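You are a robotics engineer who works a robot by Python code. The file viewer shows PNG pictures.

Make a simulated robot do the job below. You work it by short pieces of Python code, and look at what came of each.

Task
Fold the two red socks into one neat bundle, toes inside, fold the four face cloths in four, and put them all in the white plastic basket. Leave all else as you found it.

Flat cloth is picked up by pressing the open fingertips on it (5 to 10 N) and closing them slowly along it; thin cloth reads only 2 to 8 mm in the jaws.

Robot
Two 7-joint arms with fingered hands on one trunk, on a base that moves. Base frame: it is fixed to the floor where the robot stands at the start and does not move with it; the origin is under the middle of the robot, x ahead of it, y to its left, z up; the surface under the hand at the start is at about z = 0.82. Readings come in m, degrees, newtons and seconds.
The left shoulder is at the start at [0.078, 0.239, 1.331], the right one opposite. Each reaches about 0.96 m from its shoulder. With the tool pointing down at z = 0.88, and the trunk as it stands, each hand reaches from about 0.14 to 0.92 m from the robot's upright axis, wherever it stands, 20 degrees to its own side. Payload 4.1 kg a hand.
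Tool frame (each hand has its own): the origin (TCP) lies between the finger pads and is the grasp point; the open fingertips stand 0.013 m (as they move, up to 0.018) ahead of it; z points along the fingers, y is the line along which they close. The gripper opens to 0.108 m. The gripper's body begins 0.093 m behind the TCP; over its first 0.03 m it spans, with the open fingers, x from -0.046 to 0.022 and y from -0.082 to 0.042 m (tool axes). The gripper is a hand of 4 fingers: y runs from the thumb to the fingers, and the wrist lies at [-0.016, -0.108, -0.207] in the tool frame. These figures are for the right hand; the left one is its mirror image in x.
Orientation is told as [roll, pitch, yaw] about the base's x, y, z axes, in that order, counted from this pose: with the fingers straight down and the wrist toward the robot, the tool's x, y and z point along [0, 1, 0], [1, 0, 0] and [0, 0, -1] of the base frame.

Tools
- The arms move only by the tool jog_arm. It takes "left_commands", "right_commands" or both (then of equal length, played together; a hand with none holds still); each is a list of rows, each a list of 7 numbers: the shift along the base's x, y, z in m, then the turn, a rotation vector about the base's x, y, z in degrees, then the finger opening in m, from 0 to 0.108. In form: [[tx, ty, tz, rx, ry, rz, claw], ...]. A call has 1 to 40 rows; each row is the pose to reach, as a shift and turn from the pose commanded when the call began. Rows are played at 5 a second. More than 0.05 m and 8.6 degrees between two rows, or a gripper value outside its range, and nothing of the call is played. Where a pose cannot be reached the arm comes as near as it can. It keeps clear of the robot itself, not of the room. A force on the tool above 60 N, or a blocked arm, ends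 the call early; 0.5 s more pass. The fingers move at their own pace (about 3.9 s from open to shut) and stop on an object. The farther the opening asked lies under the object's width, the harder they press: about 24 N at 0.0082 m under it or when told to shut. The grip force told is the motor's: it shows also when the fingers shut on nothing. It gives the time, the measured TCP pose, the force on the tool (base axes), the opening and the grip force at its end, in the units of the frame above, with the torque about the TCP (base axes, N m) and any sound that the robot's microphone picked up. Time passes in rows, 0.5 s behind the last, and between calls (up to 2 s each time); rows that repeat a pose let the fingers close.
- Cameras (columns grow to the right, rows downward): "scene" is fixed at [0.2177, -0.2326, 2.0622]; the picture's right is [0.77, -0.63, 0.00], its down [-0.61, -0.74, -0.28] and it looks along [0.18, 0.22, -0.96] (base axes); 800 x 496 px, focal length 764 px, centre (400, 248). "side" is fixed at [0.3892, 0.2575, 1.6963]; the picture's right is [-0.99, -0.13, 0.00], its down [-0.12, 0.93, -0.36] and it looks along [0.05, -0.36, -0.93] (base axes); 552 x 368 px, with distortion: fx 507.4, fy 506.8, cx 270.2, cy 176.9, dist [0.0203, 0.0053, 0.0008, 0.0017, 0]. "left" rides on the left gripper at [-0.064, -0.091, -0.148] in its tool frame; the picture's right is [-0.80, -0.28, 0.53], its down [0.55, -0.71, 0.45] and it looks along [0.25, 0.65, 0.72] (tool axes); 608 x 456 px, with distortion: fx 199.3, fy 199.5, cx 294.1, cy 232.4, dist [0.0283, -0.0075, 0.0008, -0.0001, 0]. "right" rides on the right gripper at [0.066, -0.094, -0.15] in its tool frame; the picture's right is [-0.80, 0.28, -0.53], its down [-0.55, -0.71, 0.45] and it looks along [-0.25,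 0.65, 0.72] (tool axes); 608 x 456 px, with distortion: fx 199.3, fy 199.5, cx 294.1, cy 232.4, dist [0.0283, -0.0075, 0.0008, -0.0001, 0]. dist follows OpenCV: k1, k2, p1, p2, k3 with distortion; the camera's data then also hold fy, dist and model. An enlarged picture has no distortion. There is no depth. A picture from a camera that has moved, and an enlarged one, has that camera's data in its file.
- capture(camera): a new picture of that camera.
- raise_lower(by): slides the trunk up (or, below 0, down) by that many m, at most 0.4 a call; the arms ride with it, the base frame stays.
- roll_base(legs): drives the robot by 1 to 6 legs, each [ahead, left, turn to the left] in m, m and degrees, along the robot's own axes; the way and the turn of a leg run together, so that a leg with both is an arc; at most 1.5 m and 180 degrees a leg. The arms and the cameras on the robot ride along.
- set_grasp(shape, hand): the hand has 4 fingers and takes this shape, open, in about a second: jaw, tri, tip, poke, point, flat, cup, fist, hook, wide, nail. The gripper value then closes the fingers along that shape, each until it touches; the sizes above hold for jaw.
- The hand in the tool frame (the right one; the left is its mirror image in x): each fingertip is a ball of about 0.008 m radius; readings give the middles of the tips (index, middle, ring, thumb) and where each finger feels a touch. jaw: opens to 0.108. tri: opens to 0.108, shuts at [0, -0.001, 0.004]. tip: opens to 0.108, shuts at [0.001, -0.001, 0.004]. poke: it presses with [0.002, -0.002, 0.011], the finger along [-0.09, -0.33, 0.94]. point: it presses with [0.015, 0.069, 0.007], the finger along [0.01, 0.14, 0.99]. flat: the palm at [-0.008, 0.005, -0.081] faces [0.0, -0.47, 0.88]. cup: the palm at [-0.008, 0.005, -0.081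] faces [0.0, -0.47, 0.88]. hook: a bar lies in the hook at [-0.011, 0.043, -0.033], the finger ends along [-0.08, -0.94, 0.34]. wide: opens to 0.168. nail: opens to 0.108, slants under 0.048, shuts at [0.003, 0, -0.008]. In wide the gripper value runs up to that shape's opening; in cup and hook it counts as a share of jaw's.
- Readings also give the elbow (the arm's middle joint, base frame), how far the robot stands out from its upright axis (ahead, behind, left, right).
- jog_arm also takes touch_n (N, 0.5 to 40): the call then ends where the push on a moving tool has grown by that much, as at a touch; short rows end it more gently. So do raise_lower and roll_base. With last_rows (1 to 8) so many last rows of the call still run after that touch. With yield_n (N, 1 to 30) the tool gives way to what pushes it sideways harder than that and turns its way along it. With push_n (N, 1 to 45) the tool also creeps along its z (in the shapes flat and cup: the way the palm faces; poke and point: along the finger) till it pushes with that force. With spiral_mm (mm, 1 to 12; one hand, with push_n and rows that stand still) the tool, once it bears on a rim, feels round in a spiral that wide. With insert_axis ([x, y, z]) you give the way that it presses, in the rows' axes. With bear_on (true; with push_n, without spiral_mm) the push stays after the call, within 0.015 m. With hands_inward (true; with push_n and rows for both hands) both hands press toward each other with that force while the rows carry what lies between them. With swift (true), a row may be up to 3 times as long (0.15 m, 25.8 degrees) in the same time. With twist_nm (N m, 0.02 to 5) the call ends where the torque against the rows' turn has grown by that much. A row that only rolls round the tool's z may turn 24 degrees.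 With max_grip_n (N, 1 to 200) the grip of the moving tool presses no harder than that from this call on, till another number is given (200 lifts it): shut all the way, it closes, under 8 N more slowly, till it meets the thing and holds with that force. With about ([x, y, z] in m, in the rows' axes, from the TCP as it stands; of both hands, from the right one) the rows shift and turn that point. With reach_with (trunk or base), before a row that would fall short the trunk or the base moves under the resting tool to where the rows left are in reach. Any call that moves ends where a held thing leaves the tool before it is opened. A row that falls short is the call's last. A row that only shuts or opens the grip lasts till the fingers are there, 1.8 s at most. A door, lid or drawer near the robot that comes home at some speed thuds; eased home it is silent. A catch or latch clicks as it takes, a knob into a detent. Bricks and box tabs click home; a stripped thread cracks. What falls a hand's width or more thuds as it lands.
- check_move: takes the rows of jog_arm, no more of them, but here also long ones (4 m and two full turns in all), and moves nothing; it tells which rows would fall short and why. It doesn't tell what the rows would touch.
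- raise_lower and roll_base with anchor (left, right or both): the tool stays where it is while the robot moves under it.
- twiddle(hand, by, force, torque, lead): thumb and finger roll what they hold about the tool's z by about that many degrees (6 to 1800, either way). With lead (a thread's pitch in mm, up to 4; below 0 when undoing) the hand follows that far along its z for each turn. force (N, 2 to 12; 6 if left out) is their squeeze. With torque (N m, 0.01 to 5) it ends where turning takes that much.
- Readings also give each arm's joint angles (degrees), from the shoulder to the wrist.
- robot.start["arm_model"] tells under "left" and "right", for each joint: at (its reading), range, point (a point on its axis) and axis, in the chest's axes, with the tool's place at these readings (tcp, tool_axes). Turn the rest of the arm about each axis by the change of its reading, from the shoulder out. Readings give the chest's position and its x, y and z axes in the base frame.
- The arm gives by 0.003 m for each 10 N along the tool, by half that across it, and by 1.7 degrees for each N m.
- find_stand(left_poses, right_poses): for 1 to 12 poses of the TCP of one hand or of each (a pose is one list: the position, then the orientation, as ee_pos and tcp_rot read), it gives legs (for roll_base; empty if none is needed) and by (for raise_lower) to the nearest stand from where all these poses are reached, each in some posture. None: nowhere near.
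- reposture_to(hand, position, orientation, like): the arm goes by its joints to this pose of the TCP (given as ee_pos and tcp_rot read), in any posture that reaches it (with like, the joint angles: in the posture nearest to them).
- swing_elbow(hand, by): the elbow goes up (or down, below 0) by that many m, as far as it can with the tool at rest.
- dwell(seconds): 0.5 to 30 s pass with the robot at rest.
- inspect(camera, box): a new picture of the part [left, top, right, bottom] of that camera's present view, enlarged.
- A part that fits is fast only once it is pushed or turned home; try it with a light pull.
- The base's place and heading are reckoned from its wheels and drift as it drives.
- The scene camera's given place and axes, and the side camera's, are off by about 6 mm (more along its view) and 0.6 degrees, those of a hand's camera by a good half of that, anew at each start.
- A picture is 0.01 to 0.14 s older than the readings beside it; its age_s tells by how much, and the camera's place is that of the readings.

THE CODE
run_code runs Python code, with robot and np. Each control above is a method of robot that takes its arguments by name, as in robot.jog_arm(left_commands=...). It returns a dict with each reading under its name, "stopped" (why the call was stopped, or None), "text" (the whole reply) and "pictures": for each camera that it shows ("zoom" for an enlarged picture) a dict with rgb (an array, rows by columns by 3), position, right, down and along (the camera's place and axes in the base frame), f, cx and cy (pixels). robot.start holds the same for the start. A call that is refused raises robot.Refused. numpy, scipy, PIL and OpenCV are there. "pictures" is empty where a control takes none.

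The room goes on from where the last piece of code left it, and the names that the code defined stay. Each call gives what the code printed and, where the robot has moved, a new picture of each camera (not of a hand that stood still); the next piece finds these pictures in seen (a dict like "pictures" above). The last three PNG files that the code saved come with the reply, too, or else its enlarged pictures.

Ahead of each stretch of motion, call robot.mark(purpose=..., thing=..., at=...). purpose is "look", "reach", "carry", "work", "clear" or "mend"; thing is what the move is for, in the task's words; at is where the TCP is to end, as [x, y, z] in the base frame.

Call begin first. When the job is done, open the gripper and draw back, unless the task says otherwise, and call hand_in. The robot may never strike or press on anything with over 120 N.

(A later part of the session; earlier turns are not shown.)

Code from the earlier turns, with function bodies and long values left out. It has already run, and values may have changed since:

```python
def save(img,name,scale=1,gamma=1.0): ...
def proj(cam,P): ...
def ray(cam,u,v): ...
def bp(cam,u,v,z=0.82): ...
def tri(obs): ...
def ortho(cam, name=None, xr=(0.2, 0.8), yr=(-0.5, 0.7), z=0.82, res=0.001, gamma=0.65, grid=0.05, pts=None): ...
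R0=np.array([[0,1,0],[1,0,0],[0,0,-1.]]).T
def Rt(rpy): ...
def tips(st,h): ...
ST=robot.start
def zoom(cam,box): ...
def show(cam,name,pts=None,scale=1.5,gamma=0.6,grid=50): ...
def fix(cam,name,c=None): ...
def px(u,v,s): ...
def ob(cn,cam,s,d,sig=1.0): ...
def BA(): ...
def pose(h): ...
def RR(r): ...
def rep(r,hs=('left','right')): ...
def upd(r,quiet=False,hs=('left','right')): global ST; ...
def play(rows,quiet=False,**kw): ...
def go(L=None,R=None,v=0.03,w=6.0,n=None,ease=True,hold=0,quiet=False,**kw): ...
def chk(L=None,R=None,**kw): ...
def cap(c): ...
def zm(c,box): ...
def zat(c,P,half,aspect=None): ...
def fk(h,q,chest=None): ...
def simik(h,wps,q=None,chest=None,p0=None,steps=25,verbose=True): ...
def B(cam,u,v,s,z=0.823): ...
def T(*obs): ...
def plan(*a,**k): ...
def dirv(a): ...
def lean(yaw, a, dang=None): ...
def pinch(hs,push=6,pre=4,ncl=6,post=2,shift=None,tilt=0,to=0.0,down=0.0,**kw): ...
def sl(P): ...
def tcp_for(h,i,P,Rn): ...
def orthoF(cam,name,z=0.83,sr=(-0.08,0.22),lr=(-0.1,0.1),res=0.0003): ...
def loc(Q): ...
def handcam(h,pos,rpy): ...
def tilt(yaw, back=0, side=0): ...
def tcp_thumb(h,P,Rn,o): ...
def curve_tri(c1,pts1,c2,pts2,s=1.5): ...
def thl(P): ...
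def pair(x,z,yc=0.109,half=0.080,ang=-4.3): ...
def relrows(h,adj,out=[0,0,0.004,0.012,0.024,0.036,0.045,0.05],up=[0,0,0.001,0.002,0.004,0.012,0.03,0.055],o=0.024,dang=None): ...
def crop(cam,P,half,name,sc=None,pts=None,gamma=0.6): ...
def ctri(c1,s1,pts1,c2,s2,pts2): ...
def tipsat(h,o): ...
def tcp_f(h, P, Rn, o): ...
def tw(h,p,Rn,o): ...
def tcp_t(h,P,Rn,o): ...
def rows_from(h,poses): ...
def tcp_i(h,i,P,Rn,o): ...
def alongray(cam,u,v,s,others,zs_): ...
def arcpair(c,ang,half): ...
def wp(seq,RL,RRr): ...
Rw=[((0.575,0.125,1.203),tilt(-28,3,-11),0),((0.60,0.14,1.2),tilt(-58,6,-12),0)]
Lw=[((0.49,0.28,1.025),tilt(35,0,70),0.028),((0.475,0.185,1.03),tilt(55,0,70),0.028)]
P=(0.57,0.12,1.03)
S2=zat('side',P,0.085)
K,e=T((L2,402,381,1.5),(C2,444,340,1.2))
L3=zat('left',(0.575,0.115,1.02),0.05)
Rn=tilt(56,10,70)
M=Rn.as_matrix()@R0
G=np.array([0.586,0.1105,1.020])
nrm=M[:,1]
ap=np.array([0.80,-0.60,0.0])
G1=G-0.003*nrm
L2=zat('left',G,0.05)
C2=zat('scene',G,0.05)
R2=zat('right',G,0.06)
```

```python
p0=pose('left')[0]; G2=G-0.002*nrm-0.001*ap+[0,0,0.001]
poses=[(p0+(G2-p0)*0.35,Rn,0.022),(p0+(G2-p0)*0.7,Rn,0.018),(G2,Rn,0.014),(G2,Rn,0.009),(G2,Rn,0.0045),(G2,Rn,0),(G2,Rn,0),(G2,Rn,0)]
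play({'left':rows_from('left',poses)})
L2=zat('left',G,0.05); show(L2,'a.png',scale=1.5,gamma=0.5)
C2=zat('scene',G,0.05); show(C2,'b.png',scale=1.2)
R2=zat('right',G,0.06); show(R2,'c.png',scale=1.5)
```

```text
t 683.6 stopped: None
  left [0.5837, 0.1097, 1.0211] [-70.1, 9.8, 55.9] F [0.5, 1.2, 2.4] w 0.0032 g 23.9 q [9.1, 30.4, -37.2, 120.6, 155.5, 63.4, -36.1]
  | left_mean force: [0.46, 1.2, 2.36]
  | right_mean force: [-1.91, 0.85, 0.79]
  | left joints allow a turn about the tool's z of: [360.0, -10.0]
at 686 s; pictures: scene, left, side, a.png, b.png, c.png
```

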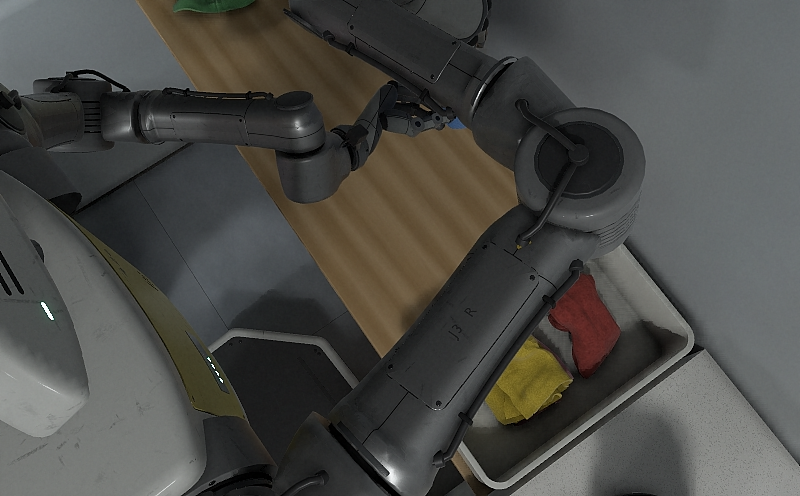

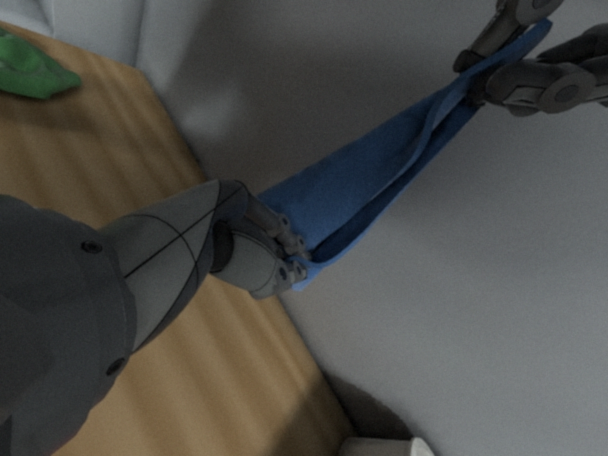

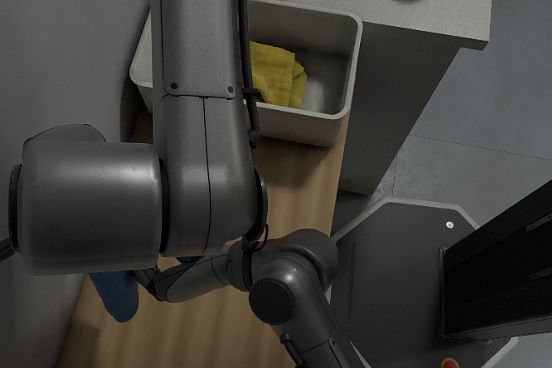

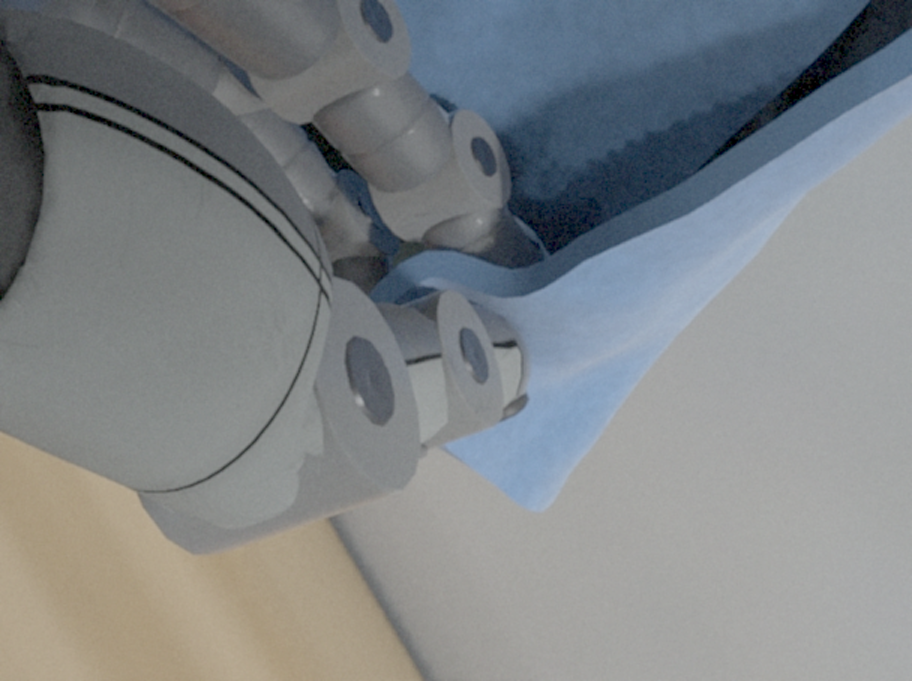

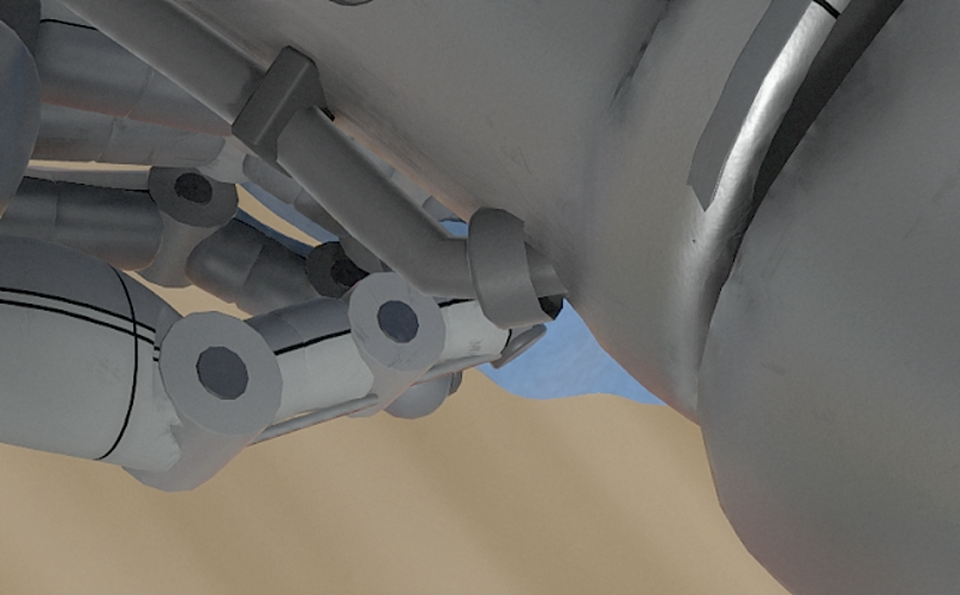

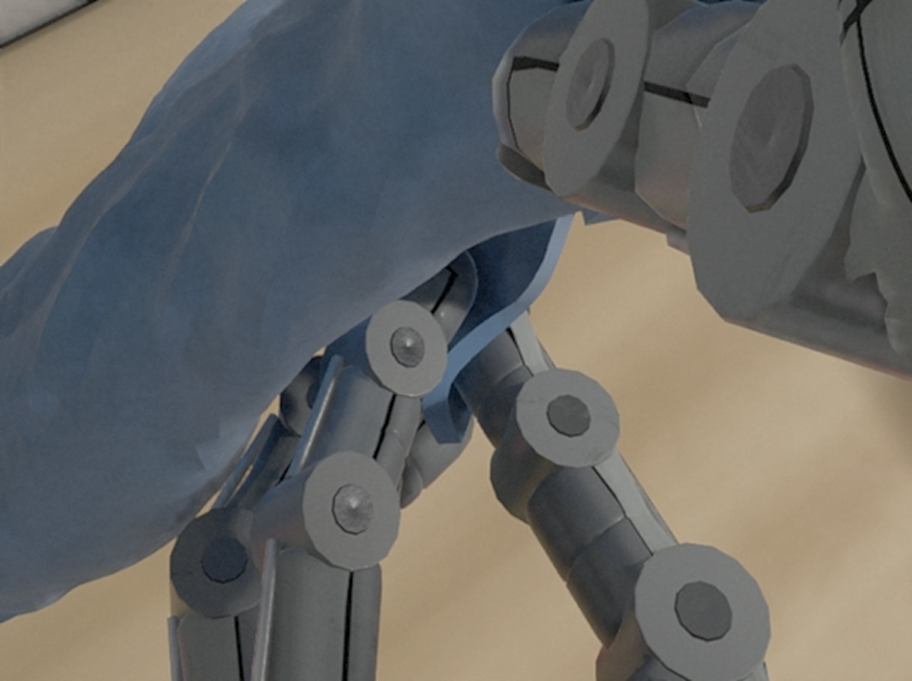

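```python
pr=pose('right')[0]
L2=zat('left',pr+[0,0,-0.01],0.035); show(L2,'a.png',scale=1.5,gamma=0.45)
R2=zat('right',pr,0.04); show(R2,'b.png',scale=1.5,gamma=0.5)
print(tips(ST,'right').round(3),ST['right_width'])
print('opt1')
simik('right',[((0.55,0.11,1.205),tilt(0,0,-10)),((0.52,0.11,1.205),tilt(75,0,-10)),((0.49,0.11,1.205),tilt(150,0,-10)),((0.48,0.11,1.205),tilt(200,0,-10)),((0.48,0.11,1.205),tilt(225,0,-10))])
print('opt2')
simik('left',[((0.53,0.22,1.13),tilt(20,10,45)),((0.535,0.30,1.21),tilt(-50,20,10)),((0.535,0.325,1.22),tilt(-120,25,-10)),((0.535,0.325,1.22),tilt(-170,25,-10))])
```

```text
[[0.609 0.132 1.194]
 [0.597 0.13  1.194]
 [0.58  0.124 1.194]
 [0.601 0.145 1.198]] 0.0
opt1
right [0.55  0.11  1.205] err 0.000 q [ 95.  30. -93. 121.  49. -78. 124.] elbow [ 0.471 -0.274  1.485] wrist [0.442 0.058 1.406]
right [0.52  0.11  1.205] err 0.000 q [ 106.   38. -103.  114.   96.  -22.   22.] elbow [ 0.449 -0.301  1.561] wrist [ 0.542 -0.008  1.406]
right [0.49  0.11  1.205] err 0.000 q [ 91.  20. -74.  83. 130. -85. -68.] elbow [ 0.476 -0.212  1.448] wrist [0.61  0.101 1.406]
right [0.48  0.11  1.205] err 0.000 q [  95.    8.  -74.   77.  124. -110. -104.] elbow [ 0.463 -0.13   1.446] wrist [0.564 0.196 1.406]
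right [0.48  0.11  1.205] err 0.001 q [  98.    5.  -77.   82.  118. -115. -122.] elbow [ 0.456 -0.11   1.459] wrist [0.52  0.223 1.406]
opt2
left [0.53 0.22 1.13] err 0.010 q [ 113.   61. -147.  134.  164.   40.   23.] elbow [0.364 0.451 1.601] wrist [0.401 0.335 1.284]
left [0.535 0.3   1.21 ] err 0.000 q [ 128.   65. -145.  114.  140.  -32.  -20.] elbow [0.318 0.446 1.667] wrist [0.554 0.359 1.436]
left [0.535 0.325 1.22 ] err 0.000 q [ 124.   76. -133.  124.  121.  -45.  -81.] elbow [0.281 0.502 1.638] wrist [0.523 0.344 1.453]
left [0.535 0.325 1.22 ] err 0.000 q [ 117.   77. -123.  120.  125.  -62. -132.] elbow [0.289 0.512 1.616] wrist [0.542 0.347 1.453]
at 690 s; pictures: a.png, b.png
```

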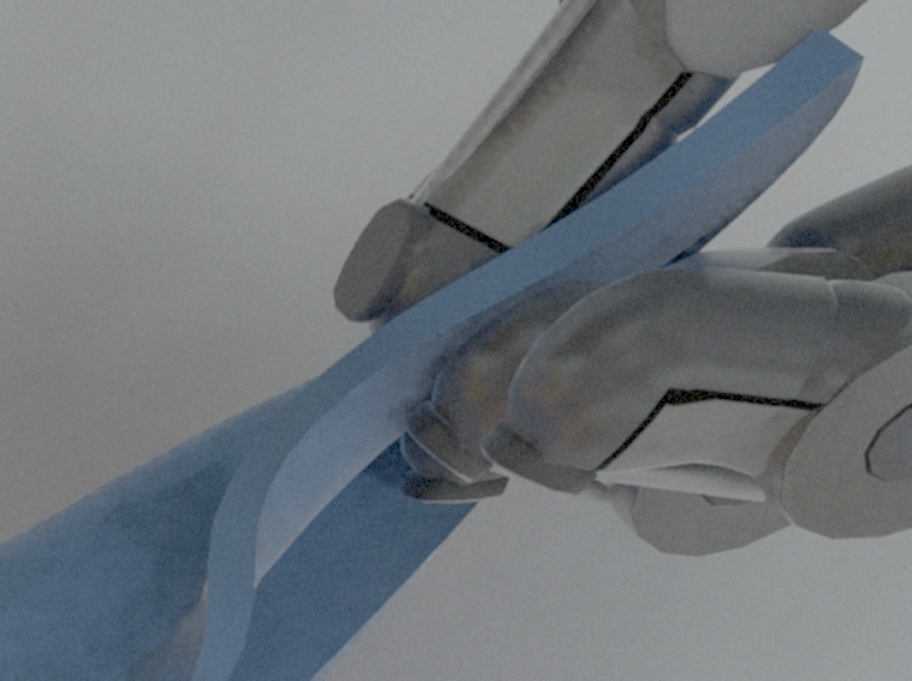

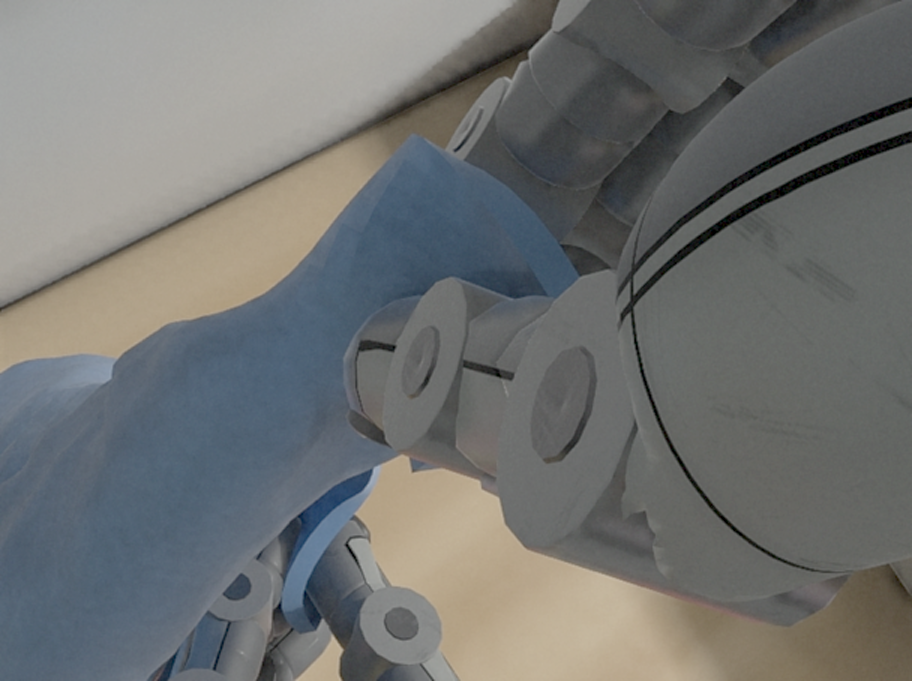

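```python
robot.mark(purpose='mend',thing='blue face cloth',at=[0.53,0.24,1.025])
p0=pose('left')[0]; RnL=Rn
poses=[(p0,Rn,0.010),(p0,Rn,0.016),(p0-0.006*ap,Rn,0.022),(p0-0.018*ap,Rn,0.022),(p0-0.036*ap,Rn,0.022),(p0-0.06*ap,Rn,0.022)]
A=rows_from('left',poses)
Lw=[(p0-0.06*ap,Rn,0.022),((0.50,0.21,1.025),tilt(42,8,70),0.022),((0.50,0.28,1.03),tilt(15,5,70),0.022)]
Rw=[(pose('right')[0],pose('right')[1],0),((0.585,0.12,1.203),tilt(-25,3,-10),0),((0.55,0.10,1.205),tilt(40,0,-8),0)]
rowsL=plan(Lw,None,0.02,6,22,False,0)['left']
print(rowsL[:10].round(3))
simik('right',[((0.55,0.10,1.205),tilt(40,0,-8)),((0.51,0.09,1.205),tilt(130,4,-6)),((0.50,0.09,1.2),tilt(220,10,-4))])
simik('left',[((0.50,0.28,1.03),tilt(15,5,70)),((0.535,0.24,1.025),tilt(-28,8,70))])
```

```text
[[-0.009  0.005  0.    -0.047  0.083  0.035  0.005]
 [-0.018  0.011  0.    -0.079  0.138  0.059  0.011]
 [-0.027  0.017  0.    -0.098  0.171  0.073  0.015]
 [-0.035  0.023  0.    -0.107  0.187  0.08   0.022]
 [-0.042  0.03   0.    -0.11   0.193  0.083  0.022]
 [-0.049  0.037  0.    -0.11   0.193  0.077  0.022]
 [-0.055  0.045  0.    -0.04   0.143 -0.47   0.022]
 [-0.062  0.053  0.001  0.124  0.024 -1.78   0.022]
 [-0.068  0.062  0.001  0.355 -0.15  -3.678  0.022]
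 [-0.074  0.072  0.002  0.625 -0.362 -5.988  0.022]]
right [0.55  0.1   1.205] err 0.000 q [ 95.  39. -96. 120.  51. -47.  82.] elbow [ 0.457 -0.332  1.498] wrist [ 0.496 -0.004  1.408]
right [0.51  0.09  1.205] err 0.000 q [ 93.  29. -79.  94. 126. -67. -52.] elbow [ 0.472 -0.27   1.477] wrist [0.599 0.042 1.416]
right [0.5  0.09 1.2 ] err 0.000 q [  95.   15.  -77.   92.  115. -104. -122.] elbow [ 0.471 -0.176  1.465] wrist [0.535 0.159 1.421]
left [0.5  0.28 1.03] err 0.000 q [  2.  72. -34. 114. 157.  -1. -16.] elbow [0.107 0.6   1.279] wrist [0.349 0.447 1.095]
left [0.535 0.24  1.025] err 0.000 q [ 32.  61. -49.  84. 144. -53. -11.] elbow [0.255 0.547 1.262] wrist [0.541 0.463 1.095]
at 690 s; pictures: none, as the robot has not moved
```

```python
pR,rR=pose('right')
NL=26
poses=[(p0,Rn,0.010),(p0,Rn,0.016),(p0-0.006*ap,Rn,0.022),(p0-0.018*ap,Rn,0.022),(p0-0.036*ap,Rn,0.022),(p0-0.058*ap,Rn,0.022)]
from scipy.interpolate import PchipInterpolator
tL=[0,3,8,20]; PL=np.array([p0-0.058*ap,(0.495,0.185,1.024),(0.485,0.27,1.028),(0.51,0.30,1.03)]); YL=[56,50,32,-5]
for t in range(1,21):
    poses.append((PchipInterpolator(tL,PL)(t),tilt(float(PchipInterpolator(tL,YL)(t)),10-0.1*t,70),0.022))
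AL=rows_from('left',poses)
posesR=[(pR,rR,0)]*6
sp=np.minimum(1,(np.arange(20)+1)/4); s=np.cumsum(sp)/sp.sum()
for u in s:
    posesR.append((pR+(np.array([0.535,0.095,1.205])-pR)*u,tilt(-58+133*u,6-4*u,-12+5*u),0))
AR=rows_from('right',posesR)
print(robot.check_move(left_commands=np.round(AL,5).tolist(),right_commands=np.round(AR,5).tolist())['text'])
play({'left':AL,'right':AR})
go(L=[((0.535,0.25,1.025),tilt(-28,8,70),0.022)],R=[((0.51,0.09,1.205),tilt(145,5,-6),0),((0.50,0.09,1.2),tilt(220,10,-4),0)][0:],v=0.02,w=7) if False else None
pR,rR=pose('right'); pL,rL=pose('left')
sp=np.minimum(1,(22-np.arange(22))/5); s=np.cumsum(sp)/sp.sum()
AR=rows_from('right',[(pR+(np.array([0.50,0.09,1.2])-pR)*u,tilt(75+145*u,2+8*u,-7+3*u),0) for u in s])
AL=rows_from('left',[(pL+(np.array([0.535,0.25,1.025])-pL)*u,tilt(-5-23*u,8,70),0.022) for u in s])
print(robot.check_move(left_commands=np.round(AL,5).tolist(),right_commands=np.round(AR,5).tolist())['text'])
play({'left':AL,'right':AR})
robot.dwell(seconds=0.6)
P=(0.48,0.13,1.03)
L2=zat('left',P,0.11); show(L2,'a.png',scale=1.5,gamma=0.5)
C2=zat('scene',P,0.08); show(C2,'b.png',scale=1.2)
R2=zat('right',P,0.085); show(R2,'c.png',scale=1.5)
```

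```text
every row is in reach
left fingertips at the last pose, as now bent (base frame): [[0.521, 0.293, 1.03], [0.513, 0.301, 1.017], [0.509, 0.31, 1.005], [0.508, 0.299, 1.032]]
right fingertips at the last pose, as now bent (base frame): [[0.535, 0.107, 1.2], [0.545, 0.098, 1.201], [0.561, 0.09, 1.202], [0.531, 0.091, 1.203]]
t 698.9 stopped: None
  left [0.5096, 0.3, 1.0303] [-70.1, 8.5, -4.7] F [-1.0, -0.5, 0.4] w 0.0234 g 0.0 q [6.2, 67.0, -27.2, 101.9, 135.5, -33.4, 1.1]
  right [0.5343, 0.095, 1.206] [7.2, 2.3, 74.7] F [-1.0, -0.8, -2.1] w 0.0 g 23.9 q [98.6, 39.7, -94.2, 114.1, 89.6, -33.8, 23.5]
  | left joints allow a turn about the tool's z of: [100.0, -180.0]
  | right joints allow a turn about the tool's z of: [160.0, -180.0]
every row is in reach
left fingertips at the last pose, as now bent (base frame): [[0.55, 0.235, 1.029], [0.55, 0.242, 1.012], [0.553, 0.251, 0.997], [0.516, 0.258, 1.025]]
right fingertips at the last pose, as now bent (base frame): [[0.493, 0.081, 1.192], [0.49, 0.094, 1.194], [0.48, 0.109, 1.197], [0.504, 0.09, 1.198]]
t 704.3 stopped: None
  left [0.5354, 0.25, 1.0249] [-70.2, 7.7, -27.8] F [-1.0, -0.2, -0.1] w 0.0234 g 0.1 q [22.9, 55.9, -32.6, 85.7, 131.3, -59.6, -3.9]
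  right [0.5003, 0.09, 1.1993] [3.8, 9.9, -139.7] F [-0.4, -0.4, -0.6] w 0.0 g 24.3 q [99.0, 16.0, -80.6, 92.8, 118.0, -99.6, -123.1]
  | left joints allow a turn about the tool's z of: [70.0, -160.0]
  | right joints allow a turn about the tool's z of: [110.0, -70.0]
at 705 s; pictures: scene, right, left, side, a.png, b.png, c.png
```

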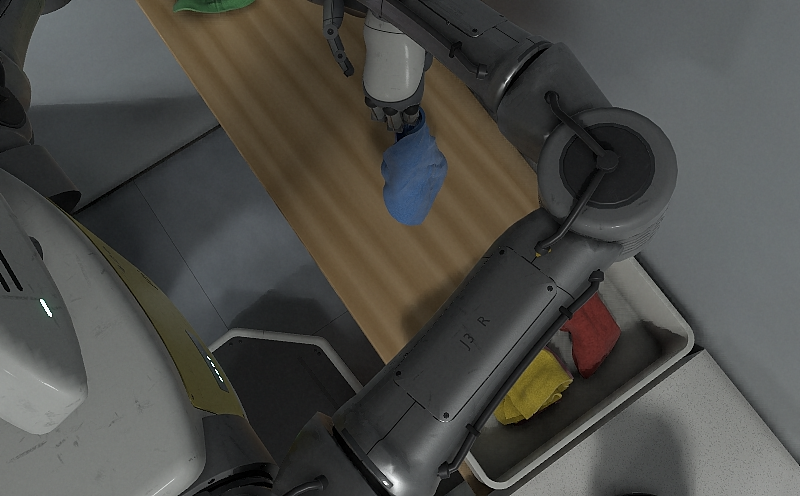

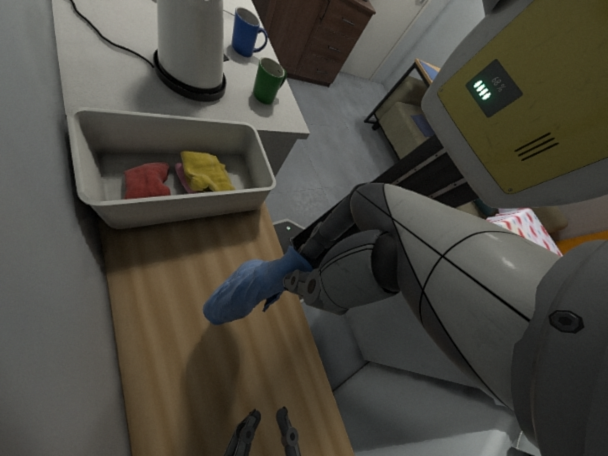

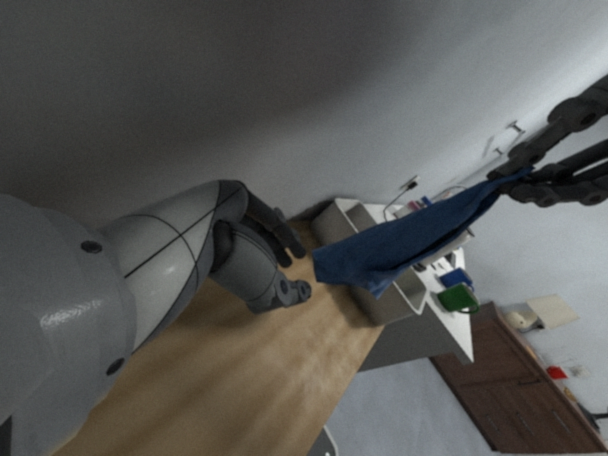

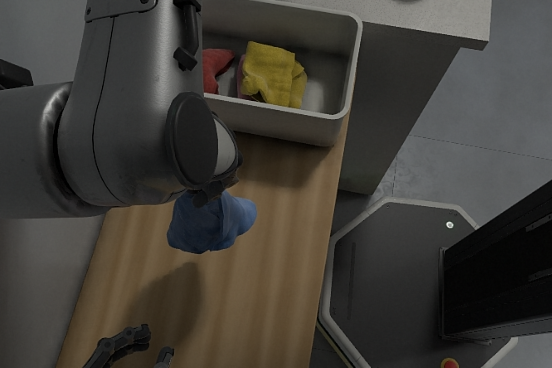

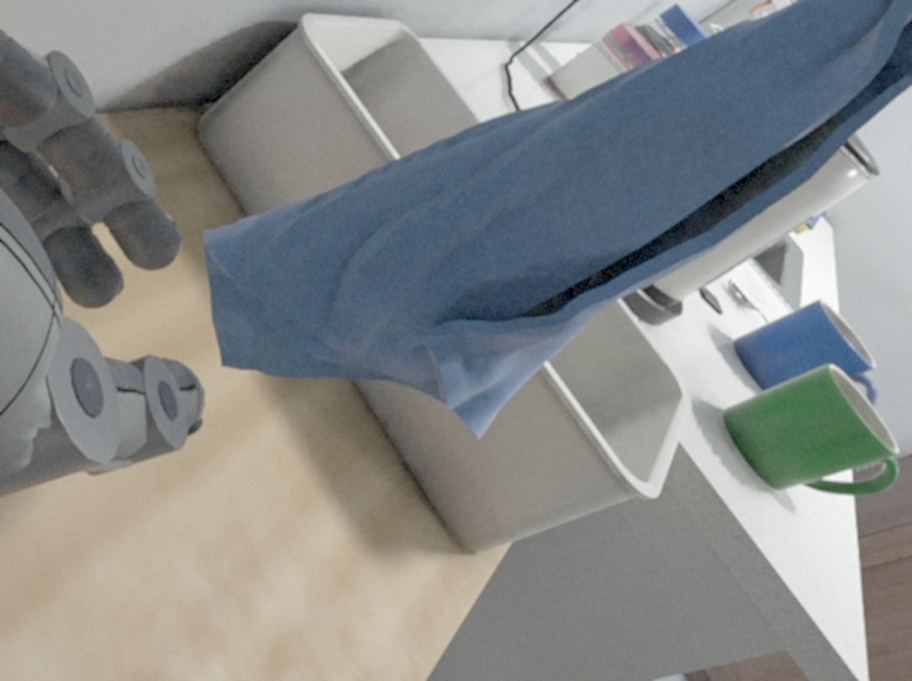

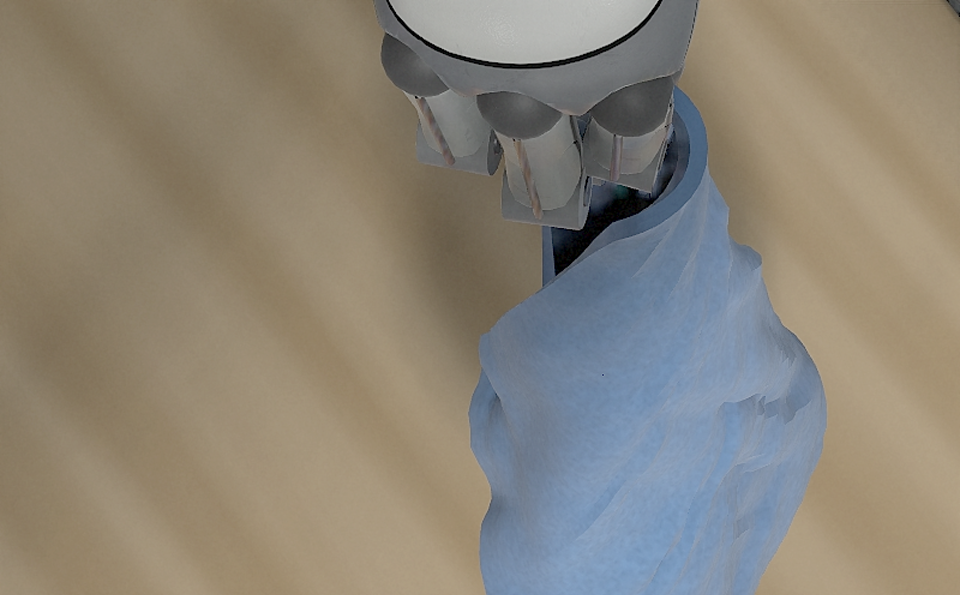

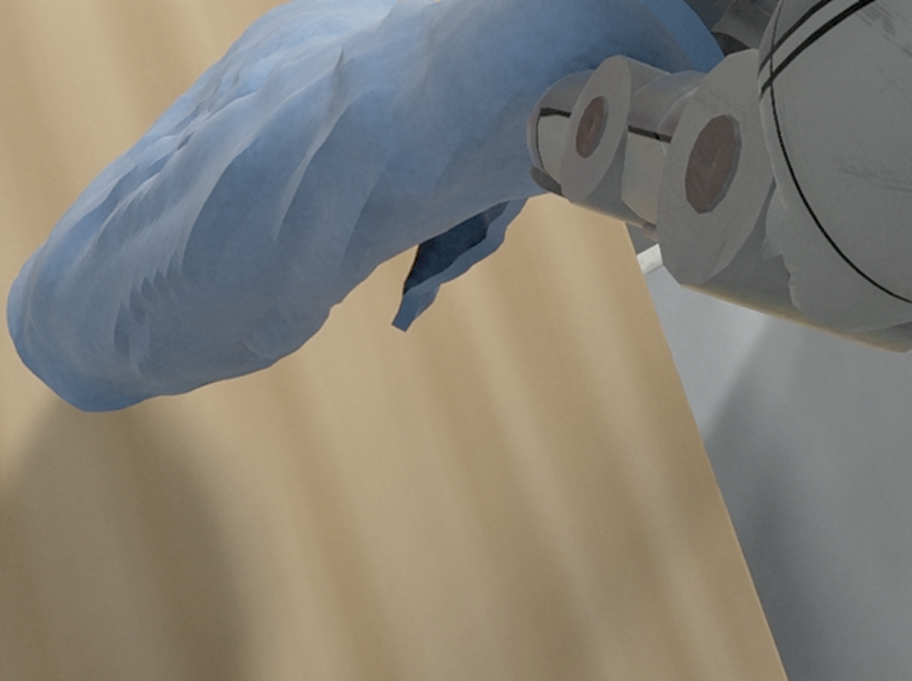

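```python
K,e=T((L2,426,336,1.5),(R2,399,326,1.5)); print(K,e)
L3=zat('left',K+[0,-0.01,0.01],0.05); show(L3,'a.png',scale=1.5,gamma=0.45,pts=[K])
R3=zat('right',K+[0,-0.01,0.01],0.04); show(R3,'b.png',scale=1.5,gamma=0.5,pts=[K])
S3=zat('side',K+[0,-0.01,0.01],0.05); show(S3,'c.png',scale=1.6,gamma=0.5,pts=[K])
```

```text
[0.487  0.1212 1.0172] 1.7
at 705 s; pictures: a.png, b.png, c.png
```

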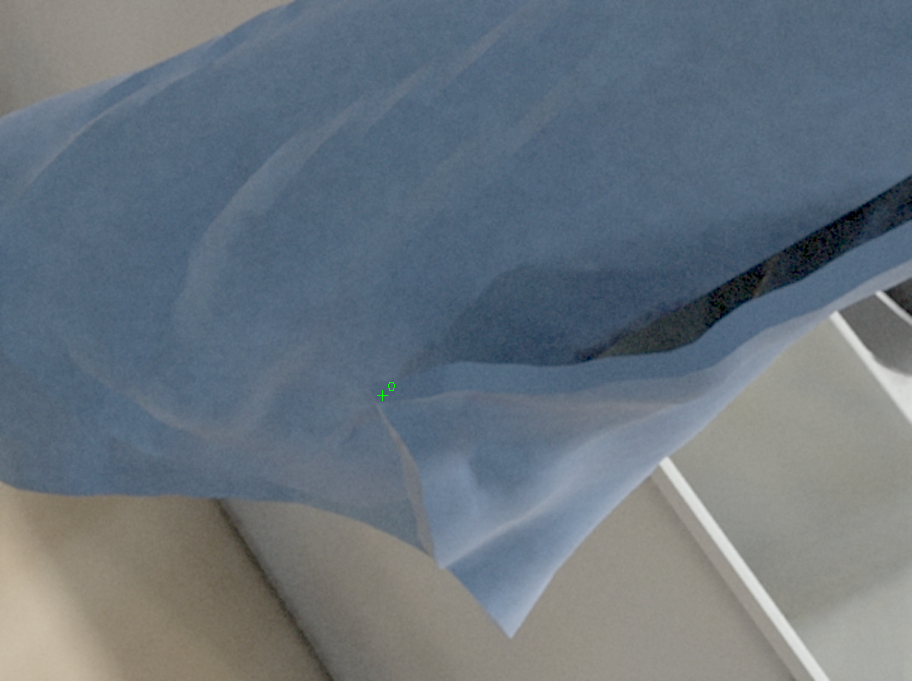

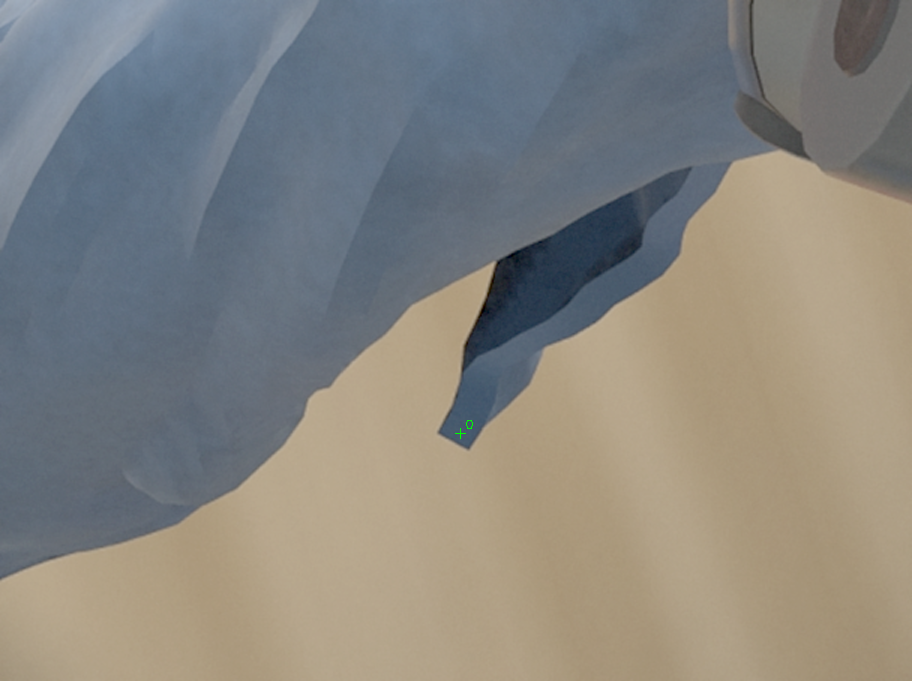

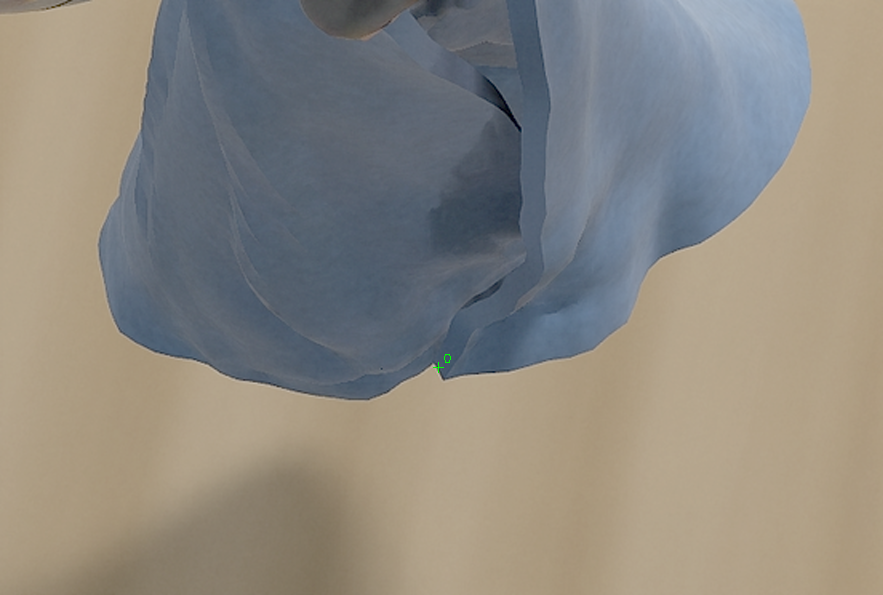

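```python
K,e=T((L3,380,392,1.5),(R3,454,440,1.5),(S3,438,371,1.6)); print(K,e)
print('outer'); E1=ctri(L3,1.5,[(460,378),(570,382),(690,362),(760,315),(900,250)],S3,1.6,[(438,371),(462,322),(505,300),(533,265),(533,150),(530,60),(520,0)])
print('lower'); E2=ctri(S3,1.6,[(480,373),(540,363),(595,347),(628,320),(650,265)],L3,1.5,[(380,398),(410,460),(420,520),(440,565),(510,637)])
print('roll'); E3=ctri(R3,1.5,[(310,400),(412,305),(495,260)],S3,1.6,[(370,398),(430,365),(470,300),(520,250),(520,135)])
```

```text
[0.4874 0.1217 1.0172] 2.7
outer
(460, 378) [0.483 0.115 1.026] 0.1
(570, 382) [0.475 0.113 1.038] 0.1
(690, 362) [0.47  0.11  1.053] 0.1
(760, 315) [0.469 0.103 1.062] 0.0
(900, 250) [0.468 0.1   1.081] 0.1
lower
(480, 373) [0.48  0.121 1.015] 0.2
(540, 363) [0.471 0.117 1.009] 0.0
(595, 347) [0.462 0.112 1.004] 0.2
(628, 320) [0.458 0.105 1.001] 0.2
(650, 265) [0.456 0.094 0.995] 0.2
roll
(310, 400) [0.493 0.113 0.981] 0.1
(412, 305) [0.484 0.106 1.008] 0.2
(495, 260) [0.478 0.105 1.025] 0.1
at 705 s; pictures: none, as the robot has not moved
```

```python
Rw=[((0.50,0.085,1.195),tilt(220,-2,-7),0)]
Lw=[((0.545,0.20,1.025),tilt(-42,8,70),0.022)]
simik('right',[(w[0],w[1]) for w in Rw]); simik('left',[(w[0],w[1]) for w in Lw]+[((0.468,0.11,1.025),tilt(-48,8,70))])
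chk(L=Lw,R=Rw,v=0.015,w=3)
go(L=Lw,R=Rw,v=0.015,w=3)
robot.dwell(seconds=0.5)
P=(0.48,0.115,1.02)
L3=zat('left',P,0.05); show(L3,'a.png',scale=1.5,gamma=0.45)
R3=zat('right',P,0.05); show(R3,'b.png',scale=1.5,gamma=0.5)
S3=zat('side',P,0.05); show(S3,'c.png',scale=1.6,gamma=0.5)
```

```text
right [0.5   0.085 1.195] err 0.000 q [  99.    9.  -83.   79.  124. -111. -127.] elbow [ 0.462 -0.128  1.474] wrist [0.562 0.191 1.395]
left [0.545 0.2   1.025] err 0.000 q [ 33.  47. -38.  76. 128. -72.  -6.] elbow [0.291 0.489 1.212] wrist [0.605 0.415 1.095]
left [0.468 0.11  1.025] err 0.000 q [ 30.  47. -44.  95. 123. -61.   2.] elbow [0.272 0.491 1.196] wrist [0.55  0.318 1.095]
7 rows
every row is in reach
left fingertips at the last pose, as now bent (base frame): [[0.555, 0.182, 1.029], [0.557, 0.188, 1.012], [0.563, 0.197, 0.997], [0.528, 0.212, 1.026]]
right fingertips at the last pose, as now bent (base frame): [[0.492, 0.075, 1.19], [0.489, 0.088, 1.191], [0.48, 0.103, 1.191], [0.503, 0.085, 1.193]]
t 707.8 stopped: None
  left [0.5451, 0.1997, 1.0248] [-69.8, 8.1, -42.2] F [1.5, 0.2, -0.2] w 0.0234 g 0.0 q [32.9, 47.9, -37.5, 77.3, 127.8, -71.7, -5.9]
  right [0.4997, 0.0845, 1.1944] [7.1, -1.8, -140.2] F [-1.0, -0.4, 0.5] w 0.0 g 23.9 q [104.2, 9.0, -89.0, 79.6, 128.9, -105.2, -129.6]
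  | left joints allow a turn about the tool's z of: [50.0, -150.0]
  | right joints allow a turn about the tool's z of: [140.0, -60.0]
at 708 s; pictures: scene, right, left, side, a.png, b.png, c.png
```

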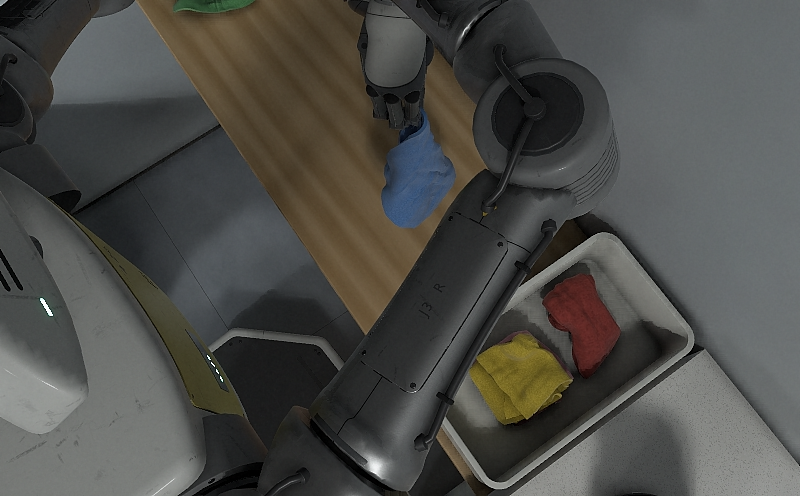

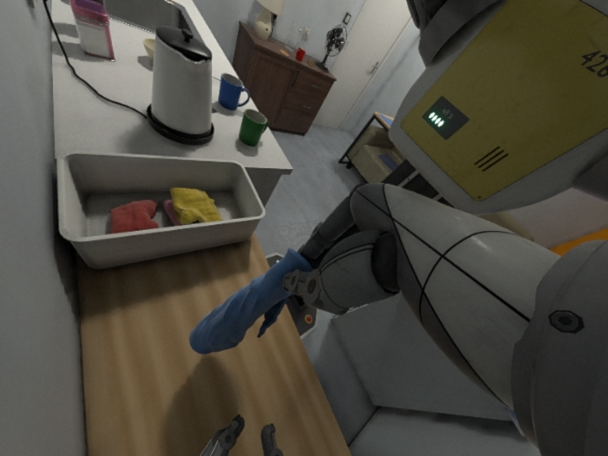

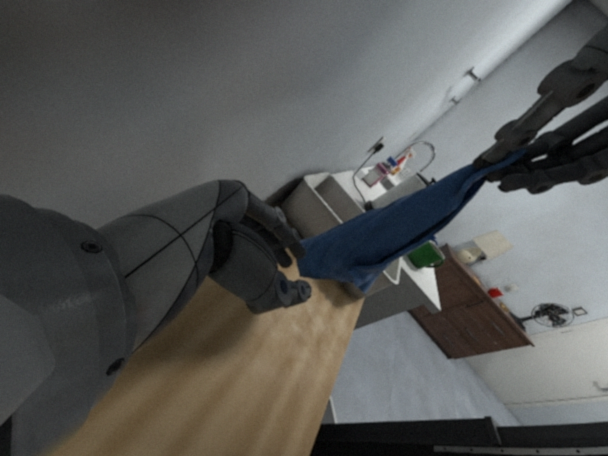

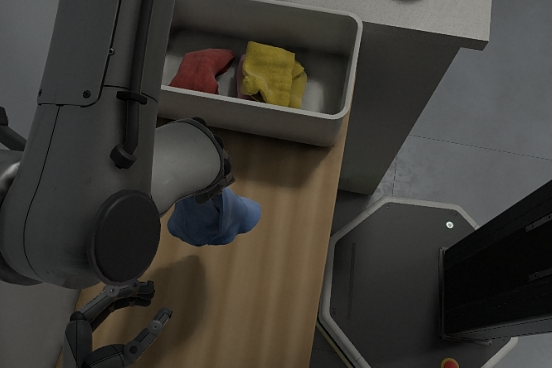

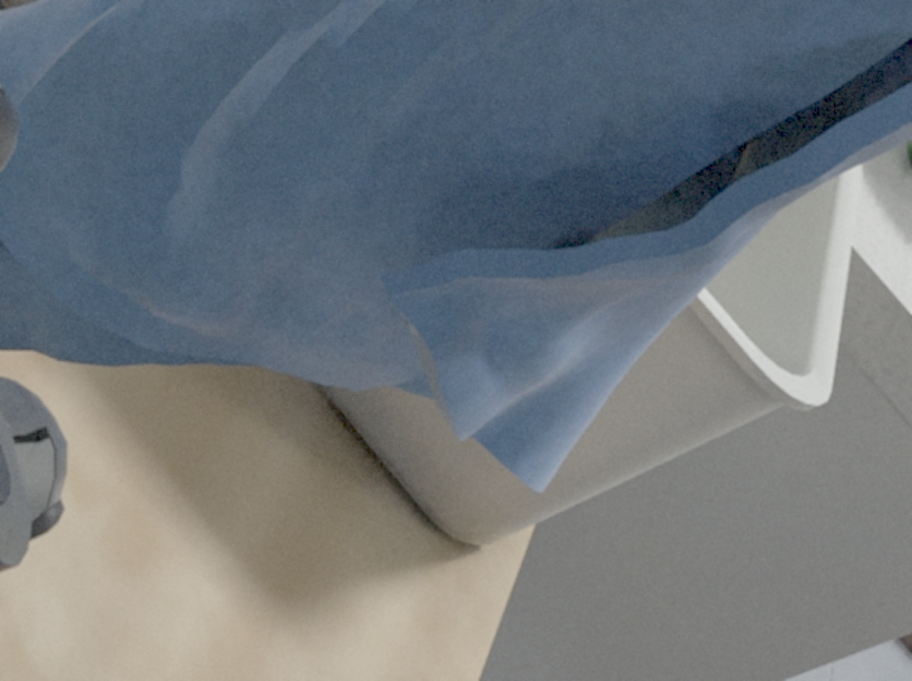

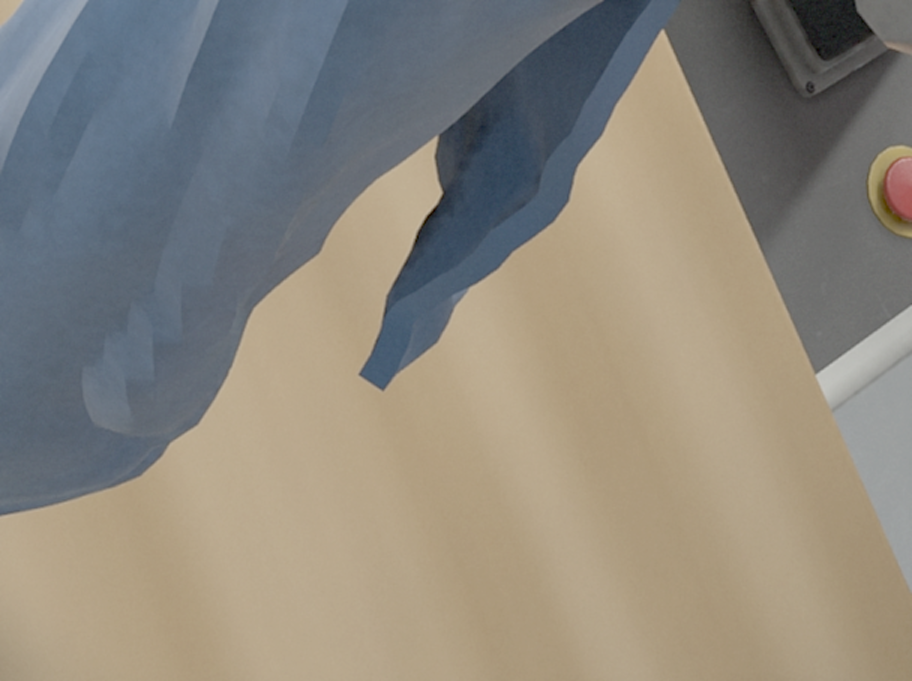

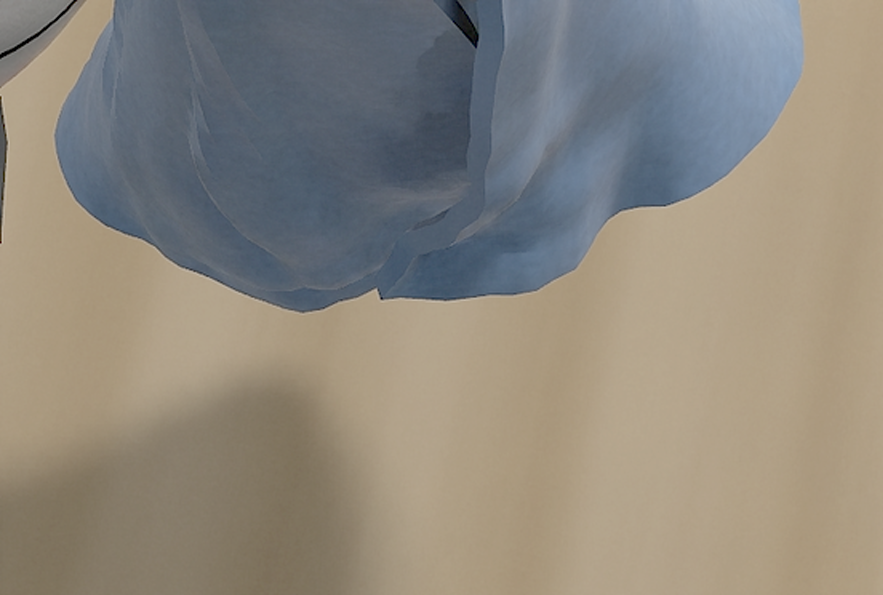

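```python
K,e=T((L3,388,285,1.5),(R3,372,381,1.5),(S3,380,293,1.6)); print(K,e)
print('outer'); E1=ctri(L3,1.5,[(465,263),(570,263),(700,235),(750,190),(900,105)],S3,1.6,[(380,293),(405,245),(445,232),(475,200),(480,120),(490,40)])
print('lower'); E2=ctri(S3,1.6,[(440,299),(490,296),(535,292),(577,268),(612,213)],L3,1.5,[(388,288),(422,345),(438,400),(462,440),(542,490)])
print('roll'); E3=ctri(R3,1.5,[(195,428),(252,310),(320,252),(370,185),(435,138)],S3,1.6,[(305,310),(375,288),(420,225),(465,190),(475,50)])
```

```text
[0.4914 0.1136 1.0165] 3.5
outer
(465, 263) [0.479 0.084 1.013] 0.2
(570, 263) [0.479 0.108 1.038] 0.0
(700, 235) [0.474 0.108 1.056] 0.0
(750, 190) [0.481 0.122 1.071] 0.0
(900, 105) [0.47  0.093 1.084] 0.0
lower
(440, 299) [0.481 0.113 1.014] 0.1
(490, 296) [0.473 0.11  1.008] 0.0
(535, 292) [0.466 0.108 1.005] 0.0
(577, 268) [0.459 0.102 1.002] 0.1
(612, 213) [0.456 0.09  0.993] 0.2
roll
(195, 428) [0.504 0.107 0.973] 0.1
(252, 310) [0.492 0.096 0.981] 0.1
(320, 252) [0.485 0.094 0.999] 0.2
(370, 185) [0.48  0.09  1.016] 0.0
(435, 138) [0.477 0.09  1.039] 0.3
at 708 s; pictures: none, as the robot has not moved
```

```python
Rn=tilt(-50,5,70); o=0.024
def tf(F): return tcp_f('left',F,Rn,o)
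W=[(tf((0.53,0.125,1.024)),Rn,o),(tf((0.505,0.105,1.023)),Rn,o),(tf((0.487,0.099,1.023)),Rn,o)]
for w in W: print(w[0].round(3),(w[0]+tipsat('left',o)@(Rn.as_matrix()@R0).T).round(3).tolist())
go(L=W,v=0.011,w=3)
P=(0.475,0.11,1.02)
L3=zat('left',P,0.05); show(L3,'a.png',scale=1.5,gamma=0.45)
R3=zat('right',P,0.05); show(R3,'b.png',scale=1.5,gamma=0.5)
S3=zat('side',P,0.05); show(S3,'c.png',scale=1.6,gamma=0.5)
```

```text
[0.52  0.142 1.027] [[0.528, 0.122, 1.032], [0.532, 0.128, 1.016], [0.538, 0.134, 1.0], [0.505, 0.157, 1.027]]
[0.495 0.122 1.026] [[0.503, 0.102, 1.031], [0.507, 0.108, 1.015], [0.513, 0.114, 0.999], [0.48, 0.137, 1.026]]
[0.477 0.116 1.026] [[0.485, 0.096, 1.031], [0.489, 0.102, 1.015], [0.495, 0.108, 0.999], [0.462, 0.131, 1.026]]
t 711.3 stopped: None
  left [0.4768, 0.1162, 1.0263] [-69.9, 5.0, -49.9] F [-0.4, 0.0, 0.0] w 0.0252 g 0.1 q [29.7, 46.1, -41.4, 92.5, 124.3, -65.0, -2.9]
  | left joints allow a turn about the tool's z of: [70.0, -170.0]
at 713 s; pictures: scene, left, side, a.png, b.png, c.png
```

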